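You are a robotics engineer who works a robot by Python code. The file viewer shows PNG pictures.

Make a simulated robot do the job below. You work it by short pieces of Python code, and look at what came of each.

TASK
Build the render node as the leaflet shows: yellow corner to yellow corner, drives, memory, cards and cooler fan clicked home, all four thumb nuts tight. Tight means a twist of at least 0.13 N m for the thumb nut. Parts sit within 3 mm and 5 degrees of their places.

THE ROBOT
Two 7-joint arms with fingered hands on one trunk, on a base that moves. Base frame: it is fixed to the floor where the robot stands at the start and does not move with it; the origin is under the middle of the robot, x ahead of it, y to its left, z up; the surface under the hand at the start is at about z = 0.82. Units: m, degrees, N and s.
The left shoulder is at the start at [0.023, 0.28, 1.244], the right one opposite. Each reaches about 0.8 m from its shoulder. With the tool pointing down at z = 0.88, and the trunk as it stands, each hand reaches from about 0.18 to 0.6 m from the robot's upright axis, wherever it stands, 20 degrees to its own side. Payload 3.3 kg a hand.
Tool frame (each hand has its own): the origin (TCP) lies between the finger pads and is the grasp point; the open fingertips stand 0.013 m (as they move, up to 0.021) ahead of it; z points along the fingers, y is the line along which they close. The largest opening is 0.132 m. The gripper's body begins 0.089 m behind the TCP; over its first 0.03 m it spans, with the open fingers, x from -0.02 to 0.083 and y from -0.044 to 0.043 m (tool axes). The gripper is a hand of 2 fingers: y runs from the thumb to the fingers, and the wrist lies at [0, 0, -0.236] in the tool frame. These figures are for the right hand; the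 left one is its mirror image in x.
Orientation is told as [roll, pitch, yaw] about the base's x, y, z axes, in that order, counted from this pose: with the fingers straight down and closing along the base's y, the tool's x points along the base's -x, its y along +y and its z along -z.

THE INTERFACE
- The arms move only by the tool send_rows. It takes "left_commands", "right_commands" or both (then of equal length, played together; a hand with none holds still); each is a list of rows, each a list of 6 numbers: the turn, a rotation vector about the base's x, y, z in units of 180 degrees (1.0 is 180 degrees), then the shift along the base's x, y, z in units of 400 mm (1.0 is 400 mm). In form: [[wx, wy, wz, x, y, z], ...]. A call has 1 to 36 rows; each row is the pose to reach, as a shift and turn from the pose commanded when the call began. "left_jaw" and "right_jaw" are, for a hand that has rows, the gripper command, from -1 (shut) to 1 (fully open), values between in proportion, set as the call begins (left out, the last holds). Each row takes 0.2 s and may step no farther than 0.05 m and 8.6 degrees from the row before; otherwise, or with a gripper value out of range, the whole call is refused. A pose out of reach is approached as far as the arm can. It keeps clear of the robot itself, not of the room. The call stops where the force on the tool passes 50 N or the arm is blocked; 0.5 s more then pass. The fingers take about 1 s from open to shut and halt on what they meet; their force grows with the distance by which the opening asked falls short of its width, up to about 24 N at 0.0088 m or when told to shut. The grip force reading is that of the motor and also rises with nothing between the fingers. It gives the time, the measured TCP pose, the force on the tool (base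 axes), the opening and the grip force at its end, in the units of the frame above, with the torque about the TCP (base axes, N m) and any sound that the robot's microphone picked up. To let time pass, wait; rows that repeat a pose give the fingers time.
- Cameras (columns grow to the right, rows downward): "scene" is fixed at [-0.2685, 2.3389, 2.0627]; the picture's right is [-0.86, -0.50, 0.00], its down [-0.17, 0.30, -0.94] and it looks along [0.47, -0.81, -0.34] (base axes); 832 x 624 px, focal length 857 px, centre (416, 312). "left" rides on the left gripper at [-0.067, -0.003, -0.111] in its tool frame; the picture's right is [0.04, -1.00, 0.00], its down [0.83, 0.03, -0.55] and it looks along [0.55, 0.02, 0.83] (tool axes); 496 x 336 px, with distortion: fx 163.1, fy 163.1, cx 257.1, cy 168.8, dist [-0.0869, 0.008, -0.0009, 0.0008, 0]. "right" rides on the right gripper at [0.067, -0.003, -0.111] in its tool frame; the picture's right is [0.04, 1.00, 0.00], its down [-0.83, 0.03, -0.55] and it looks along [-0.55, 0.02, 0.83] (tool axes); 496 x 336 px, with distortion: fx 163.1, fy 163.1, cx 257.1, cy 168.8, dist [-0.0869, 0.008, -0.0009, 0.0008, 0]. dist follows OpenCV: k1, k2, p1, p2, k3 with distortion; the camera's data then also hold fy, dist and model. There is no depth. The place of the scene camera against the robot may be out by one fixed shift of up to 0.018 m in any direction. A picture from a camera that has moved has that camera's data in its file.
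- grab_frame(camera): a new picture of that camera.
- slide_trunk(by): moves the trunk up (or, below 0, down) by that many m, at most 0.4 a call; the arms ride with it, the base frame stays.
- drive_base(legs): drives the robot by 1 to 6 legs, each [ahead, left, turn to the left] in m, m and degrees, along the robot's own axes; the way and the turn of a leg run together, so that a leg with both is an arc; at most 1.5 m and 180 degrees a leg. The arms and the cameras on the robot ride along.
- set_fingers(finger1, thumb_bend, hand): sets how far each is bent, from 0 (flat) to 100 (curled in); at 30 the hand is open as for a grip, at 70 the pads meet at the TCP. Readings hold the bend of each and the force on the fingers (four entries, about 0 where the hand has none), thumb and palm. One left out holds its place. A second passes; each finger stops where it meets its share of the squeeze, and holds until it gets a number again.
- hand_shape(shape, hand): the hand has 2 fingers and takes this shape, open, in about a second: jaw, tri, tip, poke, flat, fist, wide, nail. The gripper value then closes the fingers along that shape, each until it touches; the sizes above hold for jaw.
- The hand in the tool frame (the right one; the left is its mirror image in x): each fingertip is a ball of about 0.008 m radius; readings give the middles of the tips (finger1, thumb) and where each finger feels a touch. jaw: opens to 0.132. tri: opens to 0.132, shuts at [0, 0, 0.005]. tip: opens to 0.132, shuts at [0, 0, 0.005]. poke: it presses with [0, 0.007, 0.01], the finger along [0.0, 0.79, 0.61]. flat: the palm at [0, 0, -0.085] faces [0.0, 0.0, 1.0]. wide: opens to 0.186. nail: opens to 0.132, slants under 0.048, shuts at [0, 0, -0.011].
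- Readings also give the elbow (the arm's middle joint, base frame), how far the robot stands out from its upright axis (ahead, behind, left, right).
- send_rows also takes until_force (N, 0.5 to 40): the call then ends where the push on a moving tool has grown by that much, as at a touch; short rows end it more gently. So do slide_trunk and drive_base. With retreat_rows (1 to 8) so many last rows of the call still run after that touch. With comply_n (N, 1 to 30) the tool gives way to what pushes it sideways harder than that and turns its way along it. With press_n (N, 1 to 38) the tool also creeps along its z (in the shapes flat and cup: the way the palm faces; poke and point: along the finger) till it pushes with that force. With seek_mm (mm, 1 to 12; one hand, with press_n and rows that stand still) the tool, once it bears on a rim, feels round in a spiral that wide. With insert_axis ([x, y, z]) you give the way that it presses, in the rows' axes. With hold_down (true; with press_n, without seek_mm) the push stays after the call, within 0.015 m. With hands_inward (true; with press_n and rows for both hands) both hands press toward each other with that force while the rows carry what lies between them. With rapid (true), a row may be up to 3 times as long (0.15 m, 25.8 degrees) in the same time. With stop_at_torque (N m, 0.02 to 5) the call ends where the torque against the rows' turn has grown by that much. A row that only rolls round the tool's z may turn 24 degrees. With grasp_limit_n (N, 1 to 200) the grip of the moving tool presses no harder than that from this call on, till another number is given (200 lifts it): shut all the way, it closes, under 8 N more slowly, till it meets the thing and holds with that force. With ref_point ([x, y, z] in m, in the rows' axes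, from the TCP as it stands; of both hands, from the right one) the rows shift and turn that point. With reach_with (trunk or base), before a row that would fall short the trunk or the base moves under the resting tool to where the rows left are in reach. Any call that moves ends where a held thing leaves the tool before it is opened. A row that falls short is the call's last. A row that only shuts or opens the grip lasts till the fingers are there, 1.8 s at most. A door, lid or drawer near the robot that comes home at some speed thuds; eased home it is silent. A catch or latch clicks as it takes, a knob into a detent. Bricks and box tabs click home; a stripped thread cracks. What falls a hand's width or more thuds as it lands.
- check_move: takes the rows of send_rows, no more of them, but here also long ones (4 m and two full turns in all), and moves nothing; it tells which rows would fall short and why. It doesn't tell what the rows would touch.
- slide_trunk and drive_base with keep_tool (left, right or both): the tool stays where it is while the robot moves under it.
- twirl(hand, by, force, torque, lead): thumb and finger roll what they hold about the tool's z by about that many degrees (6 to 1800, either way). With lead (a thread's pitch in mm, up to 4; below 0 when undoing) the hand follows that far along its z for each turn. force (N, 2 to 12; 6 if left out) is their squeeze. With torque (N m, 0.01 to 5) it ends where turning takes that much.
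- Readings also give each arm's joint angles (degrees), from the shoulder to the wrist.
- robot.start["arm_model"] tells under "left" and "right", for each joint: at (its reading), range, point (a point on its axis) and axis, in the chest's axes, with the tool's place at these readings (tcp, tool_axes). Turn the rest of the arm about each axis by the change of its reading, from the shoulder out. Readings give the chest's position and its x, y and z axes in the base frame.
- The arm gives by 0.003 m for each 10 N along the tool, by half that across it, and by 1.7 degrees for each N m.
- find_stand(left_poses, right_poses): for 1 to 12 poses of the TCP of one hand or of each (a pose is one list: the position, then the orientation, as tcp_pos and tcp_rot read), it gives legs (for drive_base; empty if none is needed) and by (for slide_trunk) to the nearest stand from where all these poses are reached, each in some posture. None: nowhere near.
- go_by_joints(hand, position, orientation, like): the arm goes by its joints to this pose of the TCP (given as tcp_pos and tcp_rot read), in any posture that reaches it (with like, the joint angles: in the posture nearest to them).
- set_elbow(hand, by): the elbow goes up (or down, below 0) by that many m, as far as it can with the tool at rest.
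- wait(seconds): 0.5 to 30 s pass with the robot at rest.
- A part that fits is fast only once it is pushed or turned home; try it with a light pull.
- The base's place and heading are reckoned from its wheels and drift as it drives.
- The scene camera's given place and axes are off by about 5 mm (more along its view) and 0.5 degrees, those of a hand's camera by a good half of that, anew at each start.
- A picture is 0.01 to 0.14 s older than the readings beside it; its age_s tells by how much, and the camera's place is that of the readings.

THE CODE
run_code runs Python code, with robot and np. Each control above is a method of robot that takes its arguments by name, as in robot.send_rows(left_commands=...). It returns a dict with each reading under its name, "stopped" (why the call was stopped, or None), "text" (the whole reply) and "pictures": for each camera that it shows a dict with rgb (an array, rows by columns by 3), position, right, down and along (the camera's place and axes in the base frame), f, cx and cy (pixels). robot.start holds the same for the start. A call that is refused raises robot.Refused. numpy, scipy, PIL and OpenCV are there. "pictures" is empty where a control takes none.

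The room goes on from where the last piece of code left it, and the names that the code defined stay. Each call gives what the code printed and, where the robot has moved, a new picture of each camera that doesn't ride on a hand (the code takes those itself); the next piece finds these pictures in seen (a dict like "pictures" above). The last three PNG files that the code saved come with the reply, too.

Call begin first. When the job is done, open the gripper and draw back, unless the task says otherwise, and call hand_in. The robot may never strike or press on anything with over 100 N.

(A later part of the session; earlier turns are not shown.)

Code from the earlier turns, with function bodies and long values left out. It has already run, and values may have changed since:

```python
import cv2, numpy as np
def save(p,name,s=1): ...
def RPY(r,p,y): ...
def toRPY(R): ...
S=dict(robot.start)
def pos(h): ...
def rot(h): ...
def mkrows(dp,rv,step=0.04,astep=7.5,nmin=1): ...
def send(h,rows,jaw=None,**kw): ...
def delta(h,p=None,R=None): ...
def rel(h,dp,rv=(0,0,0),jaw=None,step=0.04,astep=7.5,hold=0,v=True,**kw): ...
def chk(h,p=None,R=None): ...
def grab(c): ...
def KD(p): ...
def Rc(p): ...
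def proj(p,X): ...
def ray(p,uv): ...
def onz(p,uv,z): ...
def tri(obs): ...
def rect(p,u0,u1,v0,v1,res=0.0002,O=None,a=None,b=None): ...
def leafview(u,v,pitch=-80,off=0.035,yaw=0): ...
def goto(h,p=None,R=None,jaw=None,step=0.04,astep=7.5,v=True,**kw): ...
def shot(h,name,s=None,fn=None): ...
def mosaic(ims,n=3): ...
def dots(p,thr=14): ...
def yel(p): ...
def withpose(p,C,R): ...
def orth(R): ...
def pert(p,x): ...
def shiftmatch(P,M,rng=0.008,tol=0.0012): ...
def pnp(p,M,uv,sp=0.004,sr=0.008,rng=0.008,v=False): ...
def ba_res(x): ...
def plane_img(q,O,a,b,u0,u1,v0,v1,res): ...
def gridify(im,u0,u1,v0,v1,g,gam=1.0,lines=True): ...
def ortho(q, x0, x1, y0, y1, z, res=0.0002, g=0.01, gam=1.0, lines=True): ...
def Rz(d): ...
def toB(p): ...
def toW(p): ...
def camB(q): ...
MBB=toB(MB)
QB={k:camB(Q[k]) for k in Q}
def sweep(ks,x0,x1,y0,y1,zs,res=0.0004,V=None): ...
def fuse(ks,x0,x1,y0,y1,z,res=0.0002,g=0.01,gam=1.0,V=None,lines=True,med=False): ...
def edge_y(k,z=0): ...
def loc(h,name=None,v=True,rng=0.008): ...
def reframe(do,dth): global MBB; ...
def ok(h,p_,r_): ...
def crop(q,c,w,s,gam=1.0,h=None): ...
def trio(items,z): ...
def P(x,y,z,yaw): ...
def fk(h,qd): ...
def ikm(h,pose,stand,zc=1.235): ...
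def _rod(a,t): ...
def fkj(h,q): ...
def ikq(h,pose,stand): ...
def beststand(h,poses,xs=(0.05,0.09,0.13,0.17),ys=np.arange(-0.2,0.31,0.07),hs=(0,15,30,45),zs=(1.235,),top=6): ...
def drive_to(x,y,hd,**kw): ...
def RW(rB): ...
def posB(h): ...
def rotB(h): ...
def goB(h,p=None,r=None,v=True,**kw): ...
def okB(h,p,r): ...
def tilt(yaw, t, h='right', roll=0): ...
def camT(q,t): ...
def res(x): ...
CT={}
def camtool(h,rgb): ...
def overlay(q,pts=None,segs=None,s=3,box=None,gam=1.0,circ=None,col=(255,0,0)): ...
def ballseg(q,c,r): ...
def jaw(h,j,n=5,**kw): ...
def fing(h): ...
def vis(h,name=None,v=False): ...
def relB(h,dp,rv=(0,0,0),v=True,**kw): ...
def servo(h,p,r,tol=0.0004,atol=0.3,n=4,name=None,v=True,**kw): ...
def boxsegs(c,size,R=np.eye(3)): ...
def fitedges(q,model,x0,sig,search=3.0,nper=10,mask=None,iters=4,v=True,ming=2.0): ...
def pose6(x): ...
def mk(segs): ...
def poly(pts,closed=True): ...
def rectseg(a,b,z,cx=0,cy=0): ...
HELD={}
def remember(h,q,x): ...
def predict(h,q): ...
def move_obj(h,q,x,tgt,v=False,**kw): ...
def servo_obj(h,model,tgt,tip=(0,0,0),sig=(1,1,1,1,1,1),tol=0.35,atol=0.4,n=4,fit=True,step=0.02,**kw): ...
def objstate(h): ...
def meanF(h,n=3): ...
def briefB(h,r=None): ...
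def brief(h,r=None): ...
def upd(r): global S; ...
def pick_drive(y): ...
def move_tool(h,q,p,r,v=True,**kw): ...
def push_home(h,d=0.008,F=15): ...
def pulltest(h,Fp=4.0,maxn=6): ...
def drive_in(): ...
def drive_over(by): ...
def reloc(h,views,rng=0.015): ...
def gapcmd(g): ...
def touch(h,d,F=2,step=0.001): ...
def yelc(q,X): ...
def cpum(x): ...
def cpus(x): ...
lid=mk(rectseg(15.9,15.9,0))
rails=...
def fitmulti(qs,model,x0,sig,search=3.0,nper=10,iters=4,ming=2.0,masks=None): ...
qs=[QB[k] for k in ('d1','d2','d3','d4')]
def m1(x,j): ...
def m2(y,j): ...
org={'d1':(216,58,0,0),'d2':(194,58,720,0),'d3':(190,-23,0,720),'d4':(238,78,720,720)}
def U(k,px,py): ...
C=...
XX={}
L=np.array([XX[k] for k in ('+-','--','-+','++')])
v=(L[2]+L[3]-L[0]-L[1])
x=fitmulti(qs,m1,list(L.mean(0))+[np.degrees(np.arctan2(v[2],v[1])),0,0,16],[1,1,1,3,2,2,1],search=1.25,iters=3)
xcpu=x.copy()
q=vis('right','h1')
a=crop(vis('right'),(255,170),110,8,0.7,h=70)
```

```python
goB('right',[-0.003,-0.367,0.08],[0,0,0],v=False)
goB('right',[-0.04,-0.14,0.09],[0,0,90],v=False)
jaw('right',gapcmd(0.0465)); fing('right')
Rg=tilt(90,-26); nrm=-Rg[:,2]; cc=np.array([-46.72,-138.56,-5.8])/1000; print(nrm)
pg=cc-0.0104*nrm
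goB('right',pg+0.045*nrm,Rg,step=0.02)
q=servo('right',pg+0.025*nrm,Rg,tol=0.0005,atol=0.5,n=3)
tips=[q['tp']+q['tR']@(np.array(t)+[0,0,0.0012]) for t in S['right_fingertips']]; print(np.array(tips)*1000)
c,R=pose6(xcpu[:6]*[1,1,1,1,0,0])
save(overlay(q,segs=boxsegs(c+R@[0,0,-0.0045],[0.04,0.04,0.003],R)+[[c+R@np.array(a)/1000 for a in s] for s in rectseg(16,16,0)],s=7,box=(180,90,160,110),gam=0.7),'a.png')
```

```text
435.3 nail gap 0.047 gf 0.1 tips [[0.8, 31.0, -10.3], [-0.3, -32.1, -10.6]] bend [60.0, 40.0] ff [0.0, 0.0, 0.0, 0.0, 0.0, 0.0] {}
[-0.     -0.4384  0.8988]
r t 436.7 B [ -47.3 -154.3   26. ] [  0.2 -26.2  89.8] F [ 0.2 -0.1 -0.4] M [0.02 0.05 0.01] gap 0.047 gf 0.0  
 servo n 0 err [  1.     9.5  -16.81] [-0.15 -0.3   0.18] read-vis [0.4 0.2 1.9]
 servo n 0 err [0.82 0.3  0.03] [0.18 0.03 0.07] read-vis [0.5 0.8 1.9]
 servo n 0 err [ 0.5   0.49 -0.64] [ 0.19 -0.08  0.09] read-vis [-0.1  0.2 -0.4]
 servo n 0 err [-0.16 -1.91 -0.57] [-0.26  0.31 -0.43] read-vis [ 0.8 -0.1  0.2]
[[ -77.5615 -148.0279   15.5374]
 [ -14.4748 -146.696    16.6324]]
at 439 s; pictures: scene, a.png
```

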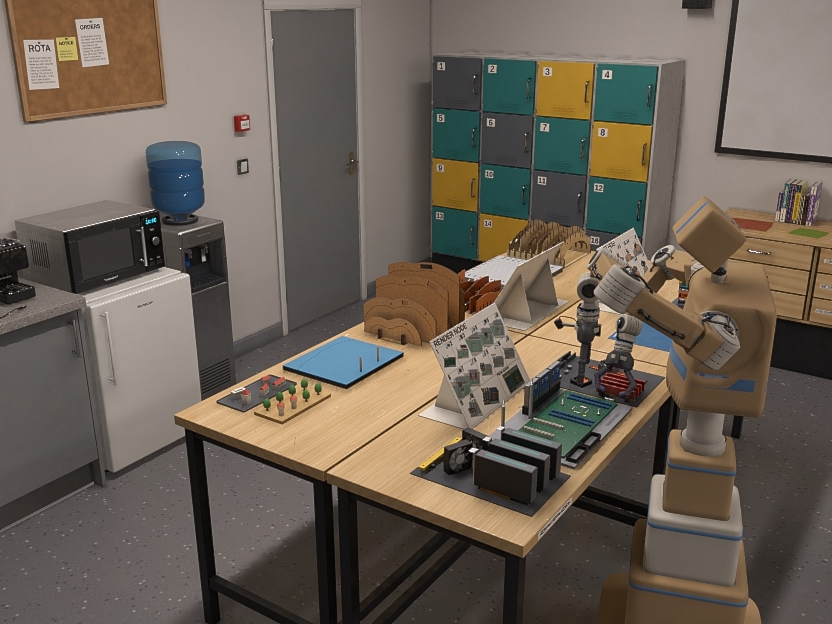

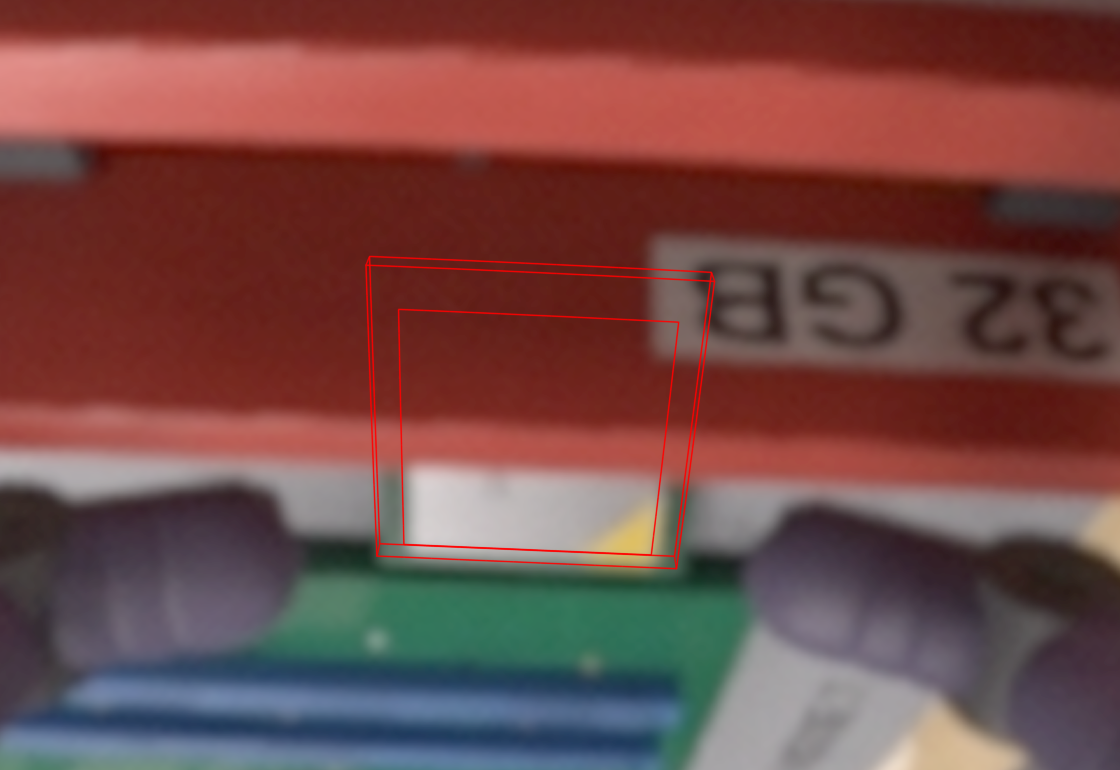

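```python
def refine(q,segs,sp=0.8,sr=0.12,search=3,v=True,nper=10):
    def m(x): return (pert(q,np.r_[x[:3]/1000,np.radians(x[3:])]),segs)
    x=fitedges(q,m,np.zeros(6),[sp]*3+[sr]*3,search=search,v=v,nper=nper)
    q2=pert(q,np.r_[x[:3]/1000,np.radians(x[3:])]); h=q['hand']; R=Rc(q2).T@Rc(CT[h]); q2['tR']=R; q2['tp']=q2['position']-R@CT[h]['position']; return q2
cs=mk([((-15,15.8,0),(15,15.8,0)),((-15.8,8,0),(-15.8,15,0)),((15.8,8,0),(15.8,15,0))])(xcpu[:6]*[1,1,1,1,0,0])
q2=refine(q,cs); print(q['tp']*1000,q2['tp']*1000,posB('right')*1000)
save(overlay(q2,pts=MBB,segs=boxsegs(c+R@[0,0,-0.0045],[0.04,0.04,0.003],R)+[[c+R@np.array(a)/1000 for a in s] for s in rectseg(16,16,0)]+rails,s=5,box=(130,130,270,170),gam=0.7),'a.png')
```

```text
fit n 30 / 30 rms px 0.13 x [-0.64 -1.81  1.54  0.04 -0.03 -0.01] sd [0.31 0.35 0.57 0.13 0.12 0.12]
[ -46.5568 -143.0498    7.8969] [ -45.8115 -142.6445    5.4981] [ -45.725  -143.164     8.0895]
at 439 s; pictures: a.png
```

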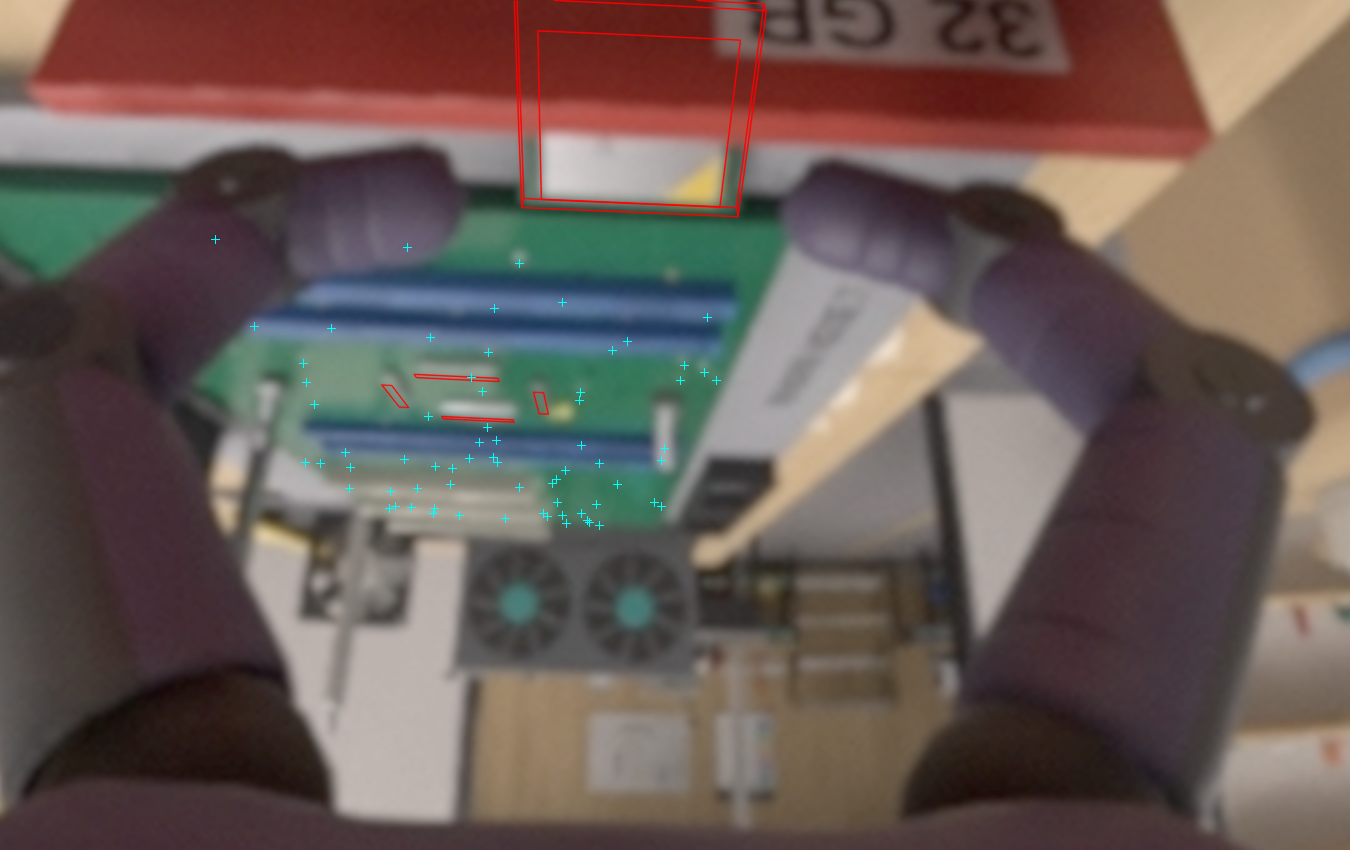

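```python
sdir=np.array([0,nrm[2],-nrm[1]]); pg=cc-0.0114*nrm-0.001*sdir
cur=(q['tp']+posB('right'))/2+[0.0003,0,0]
relB('right',pg-cur,step=0.003,until_force=2); q=vis('right'); print('target',pg*1000,'cam',q['tp']*1000,'read',posB('right')*1000); fing('right')
c,R=pose6(xcpu[:6]*[1,1,1,1,0,0])
save(overlay(q,pts=MBB,segs=boxsegs(c+R@[0,0,-0.0045],[0.04,0.04,0.003],R)+[[c+R@np.array(a)/1000 for a in s] for s in rectseg(16,16,0)]+rails,s=7,box=(170,130,180,110),gam=0.7),'a.png')
```

```text
r t 440.6 B [ -46.3 -135.1  -14.6] [ -0.3 -26.2  90.5] F [0.8 0.1 1.3] M [ 0.02 -0.01  0.  ] gap 0.047 gf 0.0  
target [ -46.72   -134.4614  -16.4846] cam [ -45.9635 -135.1242  -14.851 ] read [ -46.3325 -135.0862  -14.6105]
440.6 nail gap 0.047 gf 0.0 tips [[0.8, 31.0, -10.3], [-0.3, -32.1, -10.6]] bend [60.0, 40.0] ff [0.0, 0.0, 0.1, 0.0, 0.1, 0.0] {}
at 441 s; pictures: scene, a.png
```

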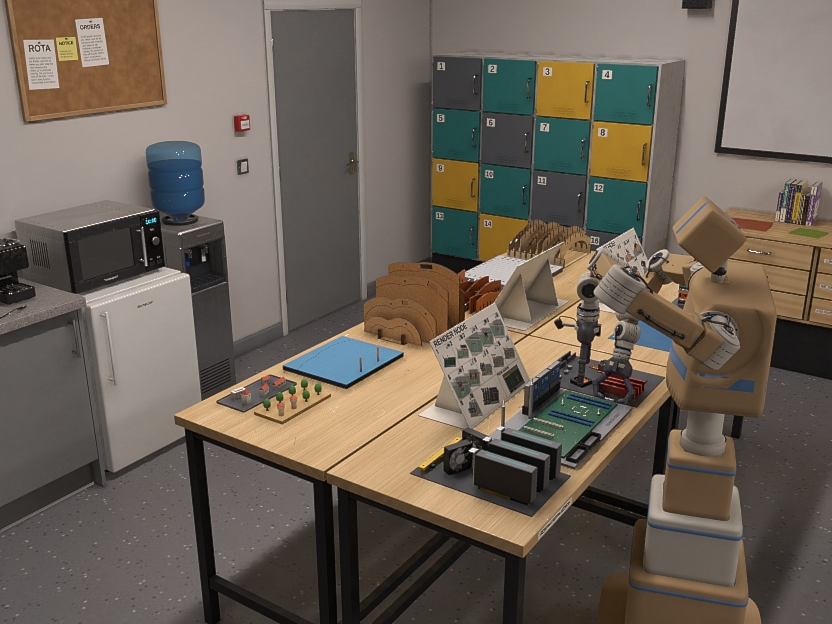

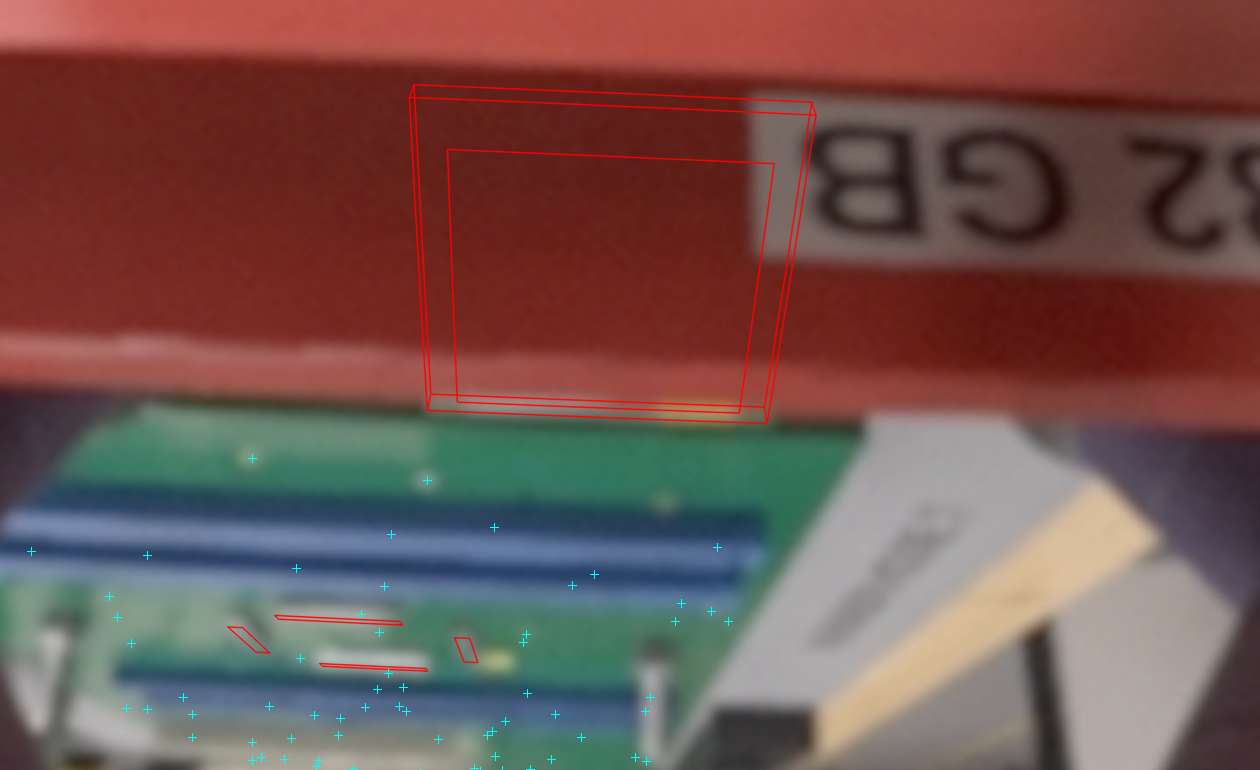

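```python
relB('right',pg-q['tp'],step=0.001,hold=1,until_force=2); q=vis('right'); print('cam',q['tp']*1000,'read',posB('right')*1000)
jaw('right',-1,n=6,grasp_limit_n=4); fing('right')
def tch(h,n=3):
    a=[]
    for i in range(n):
        upd(robot.wait(seconds=0.5))
        if h+'_touch' in S and all(t is not None for t in S[h+'_touch']): a.append(S[h+'_touch'])
    print('t',S['t'],'touch',np.round(np.mean(a,0)*1000,1).tolist() if a else None,'gap',S[h+'_finger_gap'],'ff',S[h+'_finger forces'],'tips',np.round(np.array(S[h+'_fingertips'])*1000,1).tolist())
tch('right'); briefB('right')
```

```text
r t 441.7 B [ -45.9 -133.2  -16.1] [ -0.4 -26.2  90.5] F [-0.   0.5 -0.3] M [ 0.01 -0.01 -0.03] gap 0.047 gf 0.1  
cam [ -45.9047 -133.2434  -17.5887] read [ -45.8527 -133.1524  -16.1105]
443.5 nail gap 0.0355 gf 2.8 tips [[-0.6, 25.1, -11.5], [0.2, -27.0, -11.9]] bend [64.0, 47.0] ff [2.8, 0.0, 0.0, 0.0, 2.8, 0.0] {'right_touch': [[0.0002, 0.0194, -0.009], [0.0004, -0.021, -0.0087]]}
t 445.0 touch [[0.0, 18.8, -8.9], [-0.3, -21.1, -8.9]] gap 0.0355 ff [2.9, 0.0, 0.1, 0.1, 2.8, 0.1] tips [[-0.6, 25.1, -11.5], [0.2, -27.0, -11.9]]
r t 445.0 B [ -45.8 -133.   -16. ] [ -0.4 -26.2  90.5] F [ 0.4 -0.7  0.8] M [ 0.02 -0.02  0.01] gap 0.0355 gf 3.3
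at 445 s; pictures: scene
```

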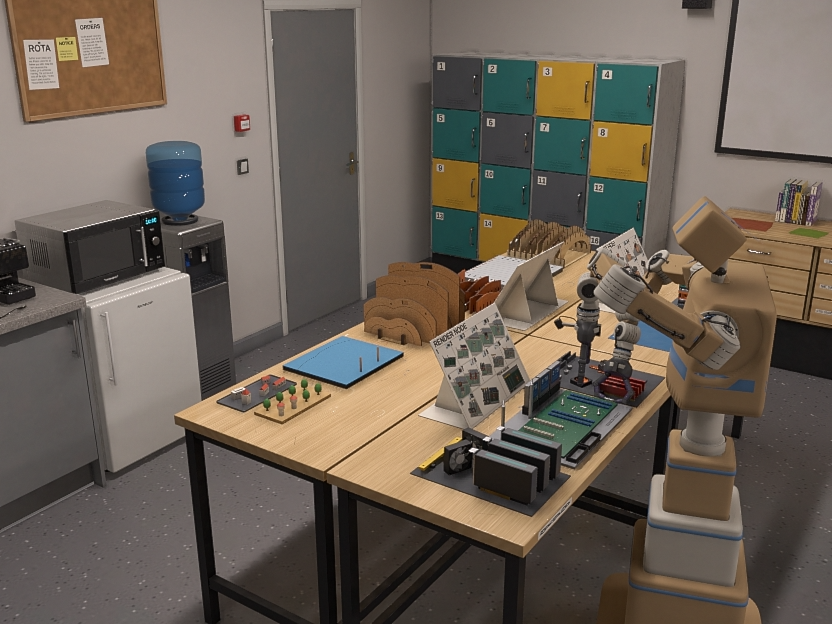

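```python
relB('right',[0,0,0.004],step=0.001)
for i in range(6):
    upd(robot.wait(seconds=1.0)); tch('right')
q=vis('right'); save(crop(q,(255,170),150,7,0.7,h=100),'a.png')
```

```text
r t 446.3 B [ -46.7 -134.   -12.2] [ -0.3 -26.2  90.5] F [ 0.2 -0.7  0. ] M [0.02 0.03 0.01] gap 0.0353 gf 2.8  
t 448.8 touch [[0.0, 18.6, -6.2], [-0.1, -20.8, -3.7]] gap 0.0336 ff [3.0, 0.0, 0.0, 0.0, 2.0, 0.0] tips [[0.3, 23.8, -10.8], [0.3, -25.9, -11.9]]
t 451.3 touch [[0.3, 19.5, -6.1], [-0.4, -21.4, -4.4]] gap 0.0336 ff [3.1, 0.0, 0.0, 0.0, 1.9, 0.0] tips [[0.3, 23.8, -10.8], [0.3, -25.9, -11.9]]
t 453.9 touch [[-0.3, 19.0, -5.8], [0.2, -21.1, -4.2]] gap 0.0336 ff [3.0, 0.1, 0.1, 0.0, 1.9, 0.0] tips [[0.3, 23.8, -10.8], [0.3, -25.9, -11.9]]
t 456.4 touch [[0.1, 18.9, -5.9], [0.3, -21.2, -4.2]] gap 0.0336 ff [3.0, 0.0, 0.1, 0.1, 1.9, 0.0] tips [[0.3, 23.8, -10.8], [0.3, -25.9, -11.9]]
t 458.9 touch [[0.1, 19.0, -6.1], [0.5, -20.8, -4.3]] gap 0.0336 ff [2.9, 0.0, 0.0, 0.1, 1.9, 0.0] tips [[0.3, 23.8, -10.8], [0.3, -25.9, -11.9]]
t 461.4 touch [[-0.1, 18.8, -6.1], [0.5, -21.2, -3.8]] gap 0.0336 ff [2.9, 0.0, 0.0, 0.1, 2.0, 0.0] tips [[0.3, 23.8, -10.8], [0.3, -25.9, -11.9]]
at 461 s; pictures: scene, a.png
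```

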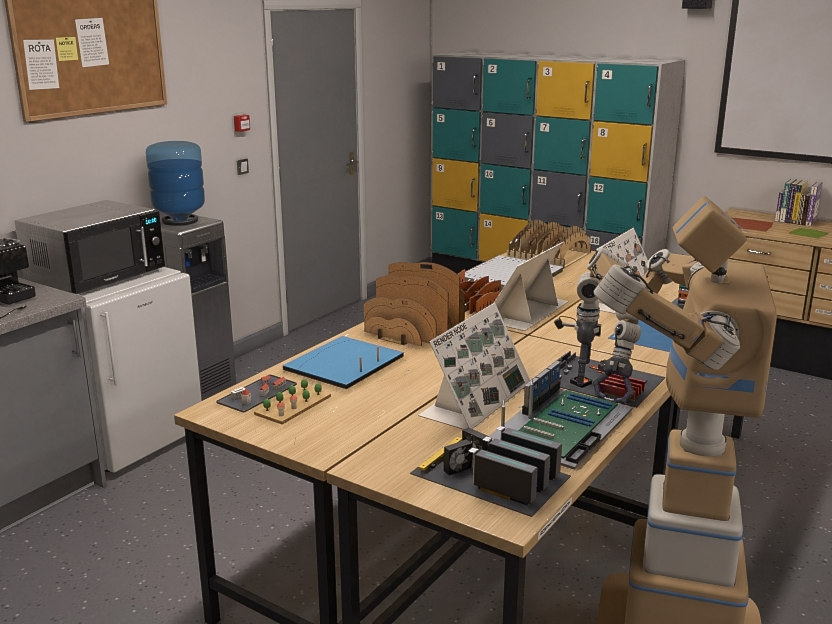

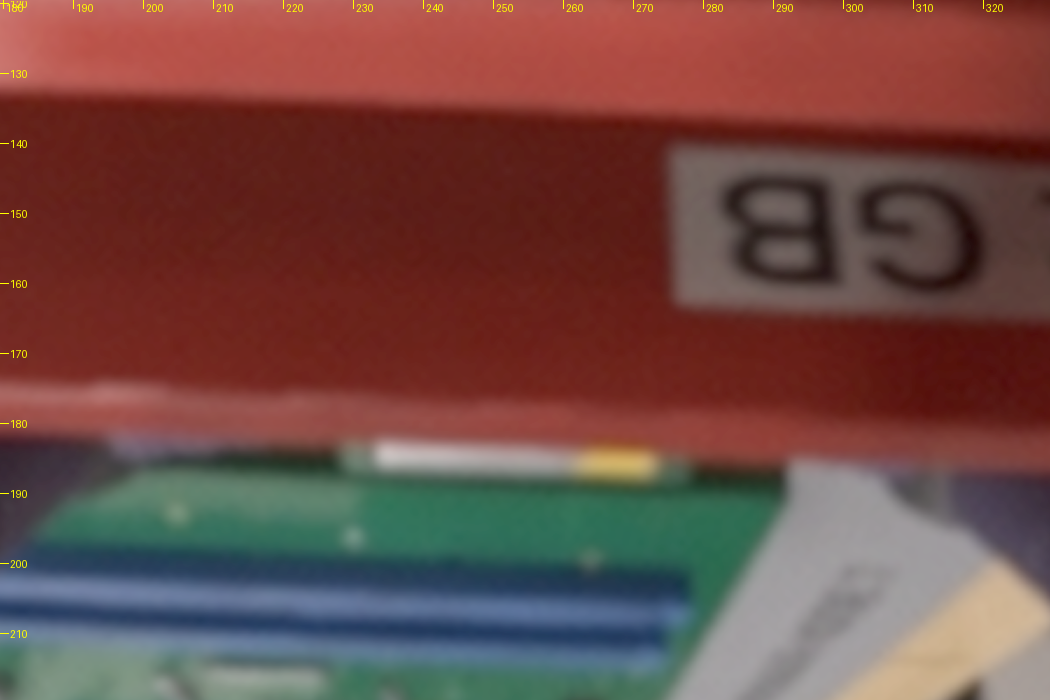

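```python
relB('right',[0,0,0.005],step=0.001)
for i in range(4):
    upd(robot.wait(seconds=1.0)); tch('right')
q=vis('right'); save(crop(q,(255,170),150,7,0.7,h=100),'a.png')
```

```text
r t 462.6 B [ -46.7 -134.9   -9.1] [ -0.4 -26.2  90.6] F [-0.6  1.2 -0.4] M [-0.01  0.03  0.01] gap 0.0329 gf 3.0  
t 465.1 touch [[-0.1, 19.8, -2.8], [0.5, -20.3, -4.1]] gap 0.0329 ff [2.4, 0.0, 0.1, 0.0, 2.3, 0.0] tips [[0.0, 23.8, -9.8], [0.3, -25.9, -11.9]]
t 467.6 touch [[-0.2, 19.6, -3.4], [1.4, -20.8, -3.4]] gap 0.033 ff [2.7, 0.0, 0.0, 0.0, 2.5, 0.0] tips [[0.1, 23.3, -11.2], [0.4, -26.0, -11.1]]
t 470.1 touch [[0.0, 18.9, -3.2], [0.6, -21.1, -3.0]] gap 0.033 ff [2.7, 0.0, 0.0, 0.0, 2.5, 0.0] tips [[0.1, 23.3, -11.2], [0.4, -26.0, -11.1]]
t 472.7 touch [[0.0, 20.2, -3.3], [1.0, -19.5, -4.2]] gap 0.0328 ff [3.1, 0.0, 0.0, 0.0, 3.0, 0.1] tips [[0.2, 25.0, -10.3], [0.7, -24.9, -11.5]]
at 473 s; pictures: scene, a.png
```

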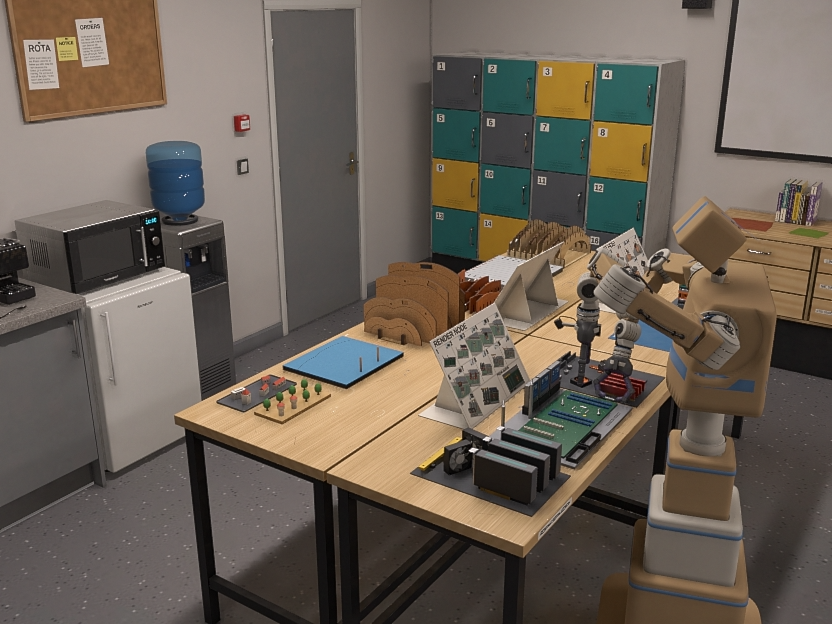

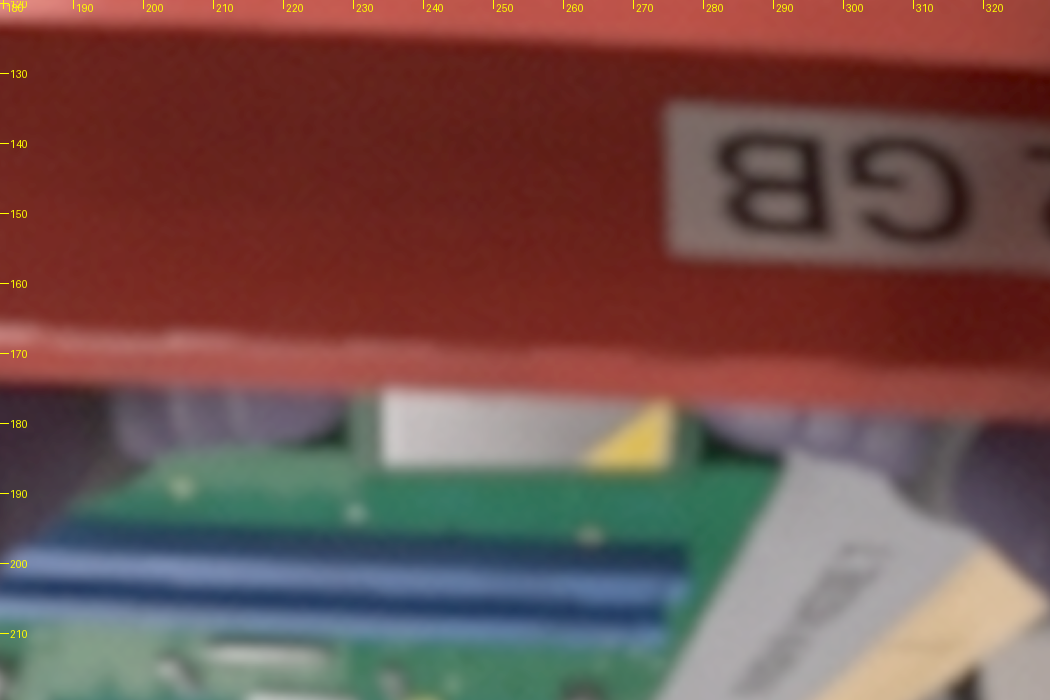

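```python
a=crop(q,(255,180),110,8,0.7,h=40)
relB('right',[0,0,0.004],step=0.001)
ims=[a]
for i in range(3):
    upd(robot.wait(seconds=2.0)); tch('right'); q=vis('right'); ims.append(crop(q,(255,180),110,8,0.7,h=40))
save(np.vstack(ims),'a.png')
```

```text
r t 473.9 B [ -46.6 -133.4   -4.3] [ -0.3 -26.2  90.5] F [ 0.3 -0.4 -0.6] M [-0.04 -0.    0.02] gap 0.0328 gf 2.8  
t 477.4 touch [[-0.2, 20.1, -3.1], [1.5, -20.1, -3.2]] gap 0.0326 ff [2.3, 0.1, 0.1, 0.1, 2.2, 0.0] tips [[0.2, 25.0, -10.3], [-0.4, -24.6, -11.3]]
t 480.9 touch [[-0.0, 20.2, -3.6], [0.8, -20.1, -3.1]] gap 0.0326 ff [2.2, 0.0, 0.0, 0.1, 2.1, 0.0] tips [[0.2, 25.0, -10.3], [-0.4, -24.6, -11.3]]
t 484.4 touch [[0.1, 19.6, -3.2], [0.8, -20.2, -2.8]] gap 0.0326 ff [2.3, 0.0, 0.1, 0.0, 2.0, 0.0] tips [[0.2, 25.0, -10.3], [-0.4, -24.6, -11.3]]
at 484 s; pictures: scene, a.png
```

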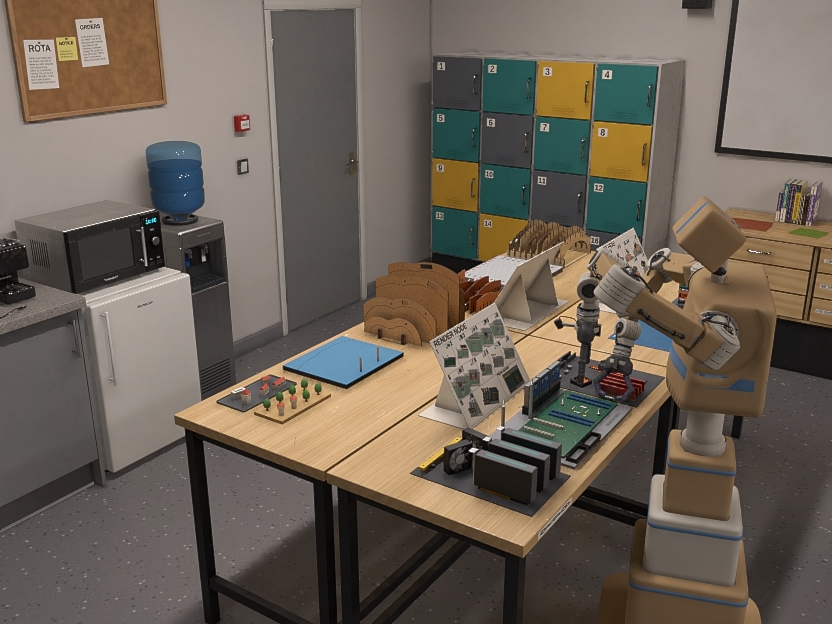

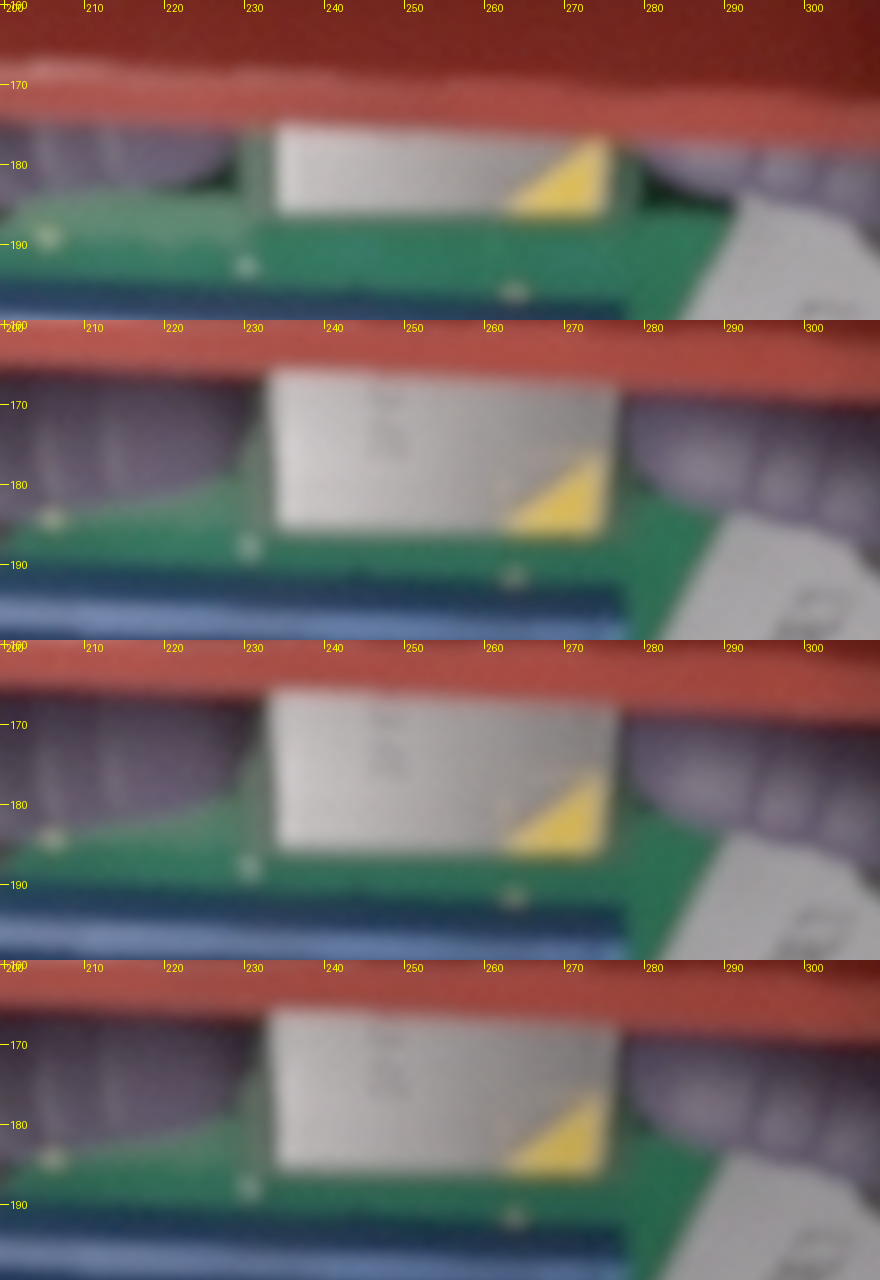

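```python
relB('right',[0,0.003,0.016],step=0.003); tch('right',1)
assert S['right_finger_gap']>0.031
goB('right',[-0.04,-0.10,0.012],[0,0,90],step=0.005,astep=2.5); tch('right',2)
q=vis('right',v=True)
x=fitedges(q,lid,list(q['tp']*1000+[0,0,6])+[0,0,0],[2,2,2,3,3,3],search=3); remember('right',q,x); print(HELD['right'][0]*1000)
qt=camtool('right',q['rgb'])
im=plane_img(qt,[0,0,0],[0,1,0],[0,0,1],-0.08,0.08,-0.08,0.02,0.00012); save(gridify(im,-0.08,0.08,-0.08,0.02,0.01,0.7),'a.png')
ims=[]
for k in ['t5','cl3','cl4','cl1','b3','cl6']:
    ims.append(crop(QB[k],proj(QB[k],[0.062,0,0.012])[0],40,10,0.8))
for k in ['t5','cl3','t4','b1','m3','b3']:
    ims.append(crop(QB[k],proj(QB[k],[-0.062,0,0.012])[0],40,10,0.8))
save(mosaic(ims,4),'b.png')
```

```text
r t 486.0 B [ -45.7 -131.    12.8] [ -0.4 -26.1  90.6] F [0.8 0.3 0.2] M [ 0.01 -0.01  0.01] gap 0.0326 gf 2.6  
t 486.5 touch [[0.0, 19.4, -3.3], [1.1, -19.5, -2.9]] gap 0.0326 ff [2.3, 0.0, 0.0, 0.0, 2.1, 0.0] tips [[0.2, 25.0, -10.3], [-0.4, -24.6, -11.3]]
r t 489.3 B [-41.2 -99.7  13.5] [ 0.2 -0.3 89.7] F [-0.8  0.1 -1.1] M [-0.03  0.03 -0.02] gap 0.0324 gf 2.5  
t 490.3 touch [[-0.4, 19.7, -2.5], [1.2, -20.2, -3.1]] gap 0.0324 ff [1.9, 0.0, 0.0, 0.0, 1.9, 0.0] tips [[-0.1, 23.6, -9.8], [-0.4, -24.6, -11.3]]
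pnp n 7 / 10 rms 0.098 dC mm [-0.03 -0.25 -0.03] drot [ 0.04 -0.03  0.03]
fit n 40 / 40 rms px 0.18 x [-41.31 -99.4   19.1    2.47  -0.78  -0.61] sd [0.07 0.24 0.37 0.49 0.88 0.42]
[ 0.4231  0.0354 -8.3161]
at 490 s; pictures: scene, a.png, b.png
```

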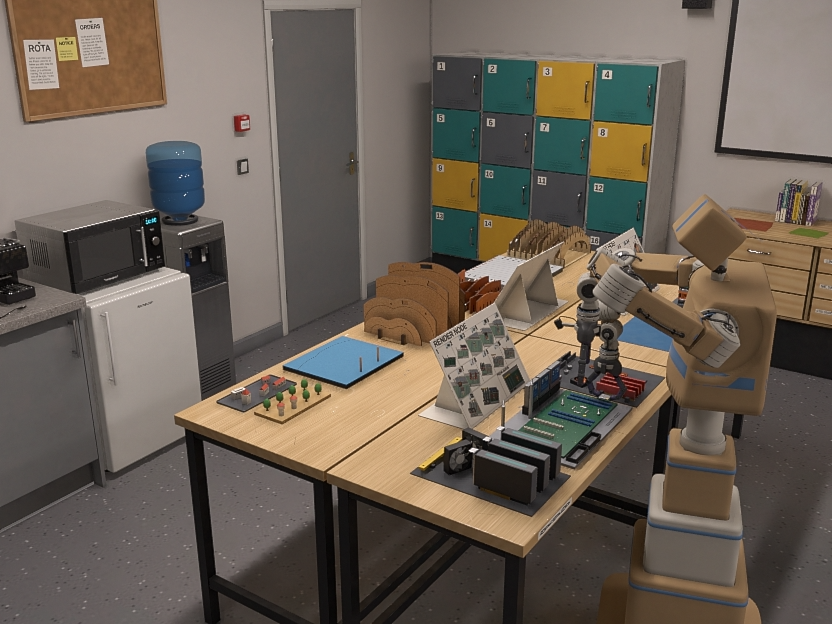

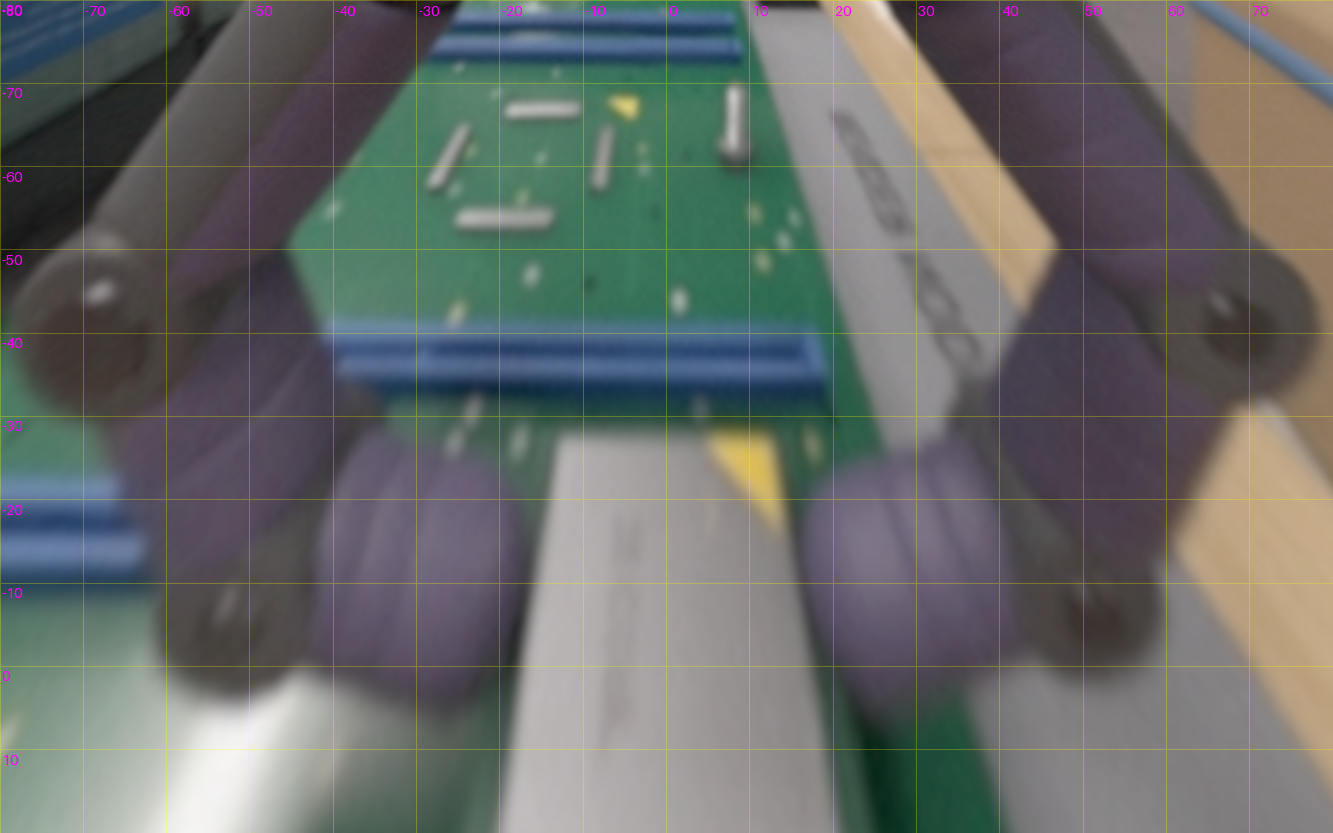

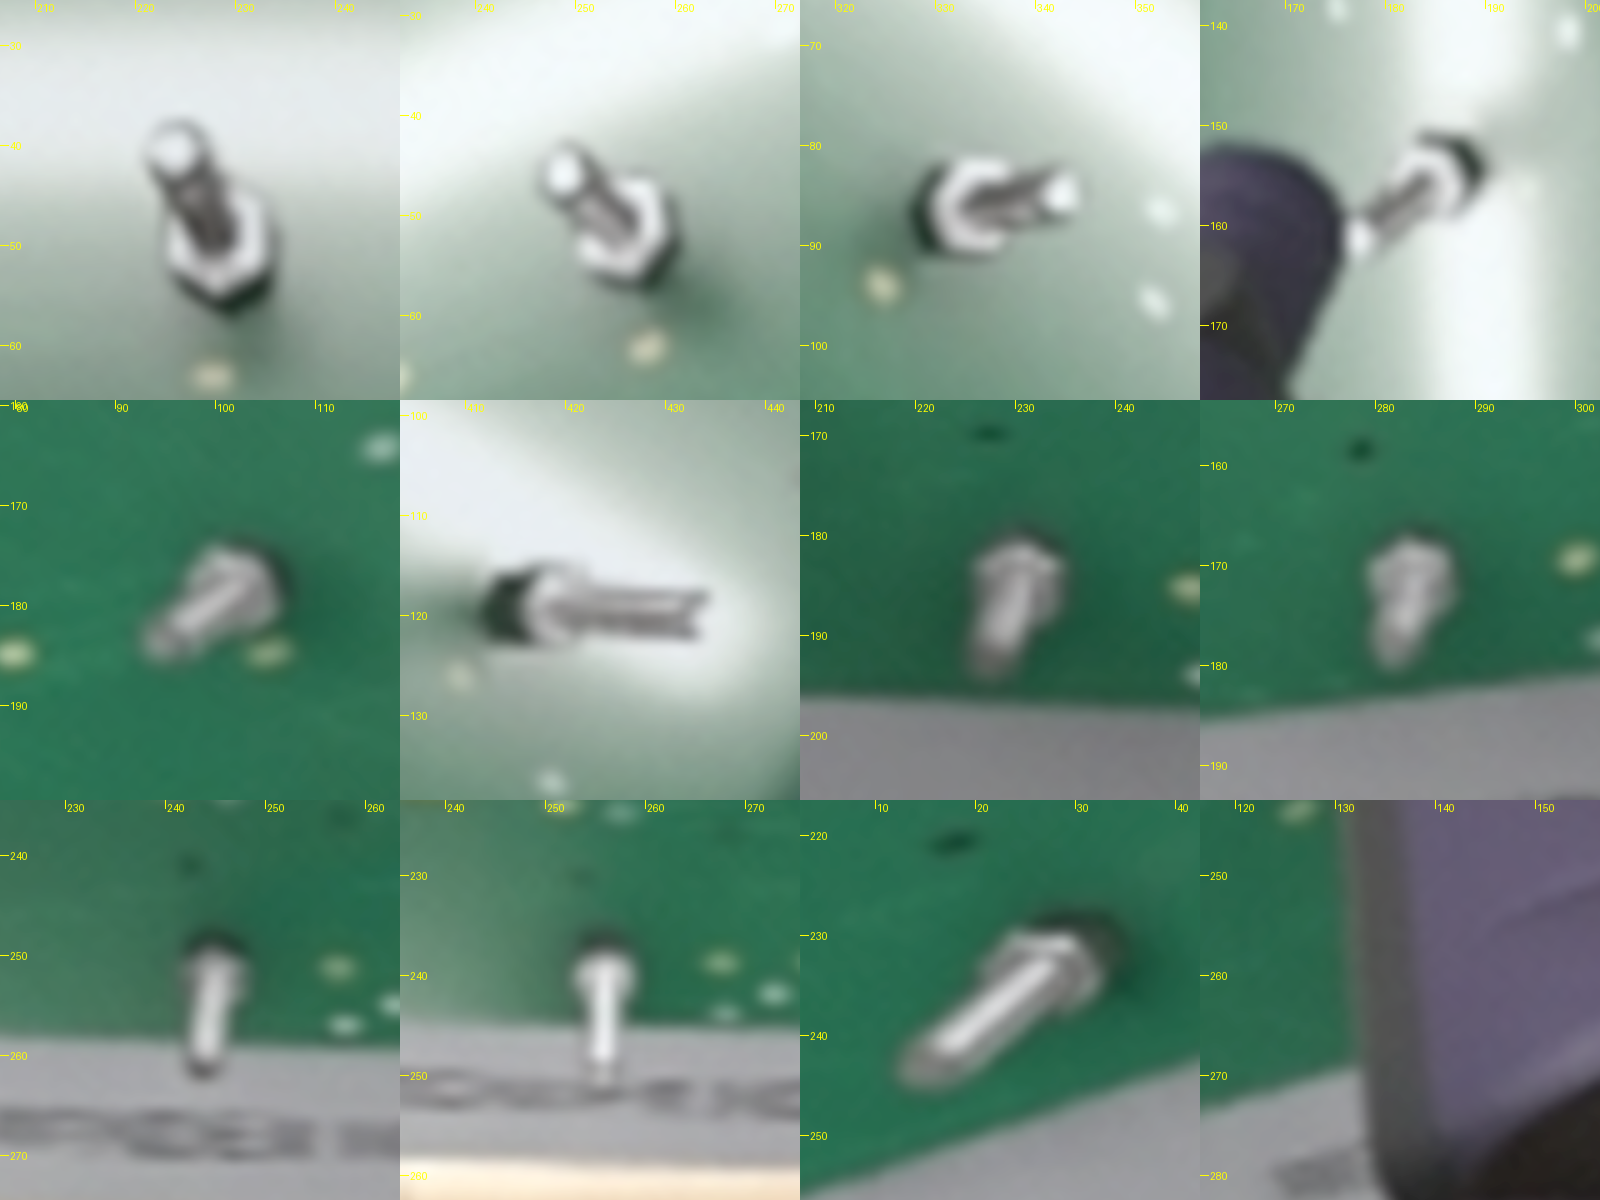

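```python
print(tri([(QB['t5'],(224,40.6)),(QB['cl3'],(248.8,46)),(QB['cl4'],(342.3,84.8)),(QB['cl1'],(177.5,161.3))]))
relB('right',[-x[0]/1000,0.03,0.002],step=0.006,v=False); 
q=vis('right'); x=predict('right',q); move_obj('right',q,x,[0,0,21,0,0,0],step=0.007,v=True); tch('right',1)
q,x=servo_obj('right',lid,[0,0,16,0,0,0],tip=(0,0,-6),sig=(0.7,0.7,0.3,0.5,0.5,1),fit=True,tol=0.4,atol=0.8,n=3,step=0.002)
c,R=pose6(x); fing('right')
save(overlay(q,segs=rails+boxsegs(c+R@[0,0,-0.0045],[0.04,0.04,0.003],R),s=8,box=(185,115,140,100),gam=0.7),'a.png')
```

```text
(array([0.0618, 0.0001, 0.0233]), [array([-0.07, -0.06]), array([-0.01, -0.2 ]), array([-0.01,  0.06]), array([0.15, 0.01])])
r t 495.5 B [-0.2 -1.3 15.4] [ 0.8  2.  90.3] F [0.1 0.1 0.3] M [-0.    0.02 -0.02] gap 0.0324 gf 3.9  
t 496.0 touch [[0.3, 18.9, -3.0], [1.5, -20.0, -3.2]] gap 0.0324 ff [1.9, 0.1, 0.0, 0.0, 1.9, 0.0] tips [[-0.1, 23.6, -9.8], [-0.4, -24.6, -11.3]]
 n 20 tip err [ 0.58  0.09 -6.85] ang [-0.12  0.16  0.1 ] inhand [ 0.5  0.  -8.2]
 n 23 tip err [-0.63 -0.08 -0.06] ang [ 0.26 -0.38  0.13] inhand [ 0.5  0.  -8.1]
 n 21 tip err [ 0.61 -0.46  0.47] ang [ 0.04 -0.07 -0.44] inhand [ 0.5  0.  -8.1]
 n 23 tip err [-0.2   0.27  1.1 ] ang [ 0.01 -0.27  0.05] inhand [ 0.5 -0.  -8.1]
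498.1 nail gap 0.0324 gf 2.9 tips [[-0.1, 23.6, -9.8], [-0.4, -24.6, -11.3]] bend [65.0, 49.0] ff [1.9, 0.0, 0.0, 0.0, 1.9, 0.1] {'right_touch': [[0.0008, 0.0198, -0.004], [0.001, -0.0193, -0.0033]]}
at 498 s; pictures: scene, a.png
```

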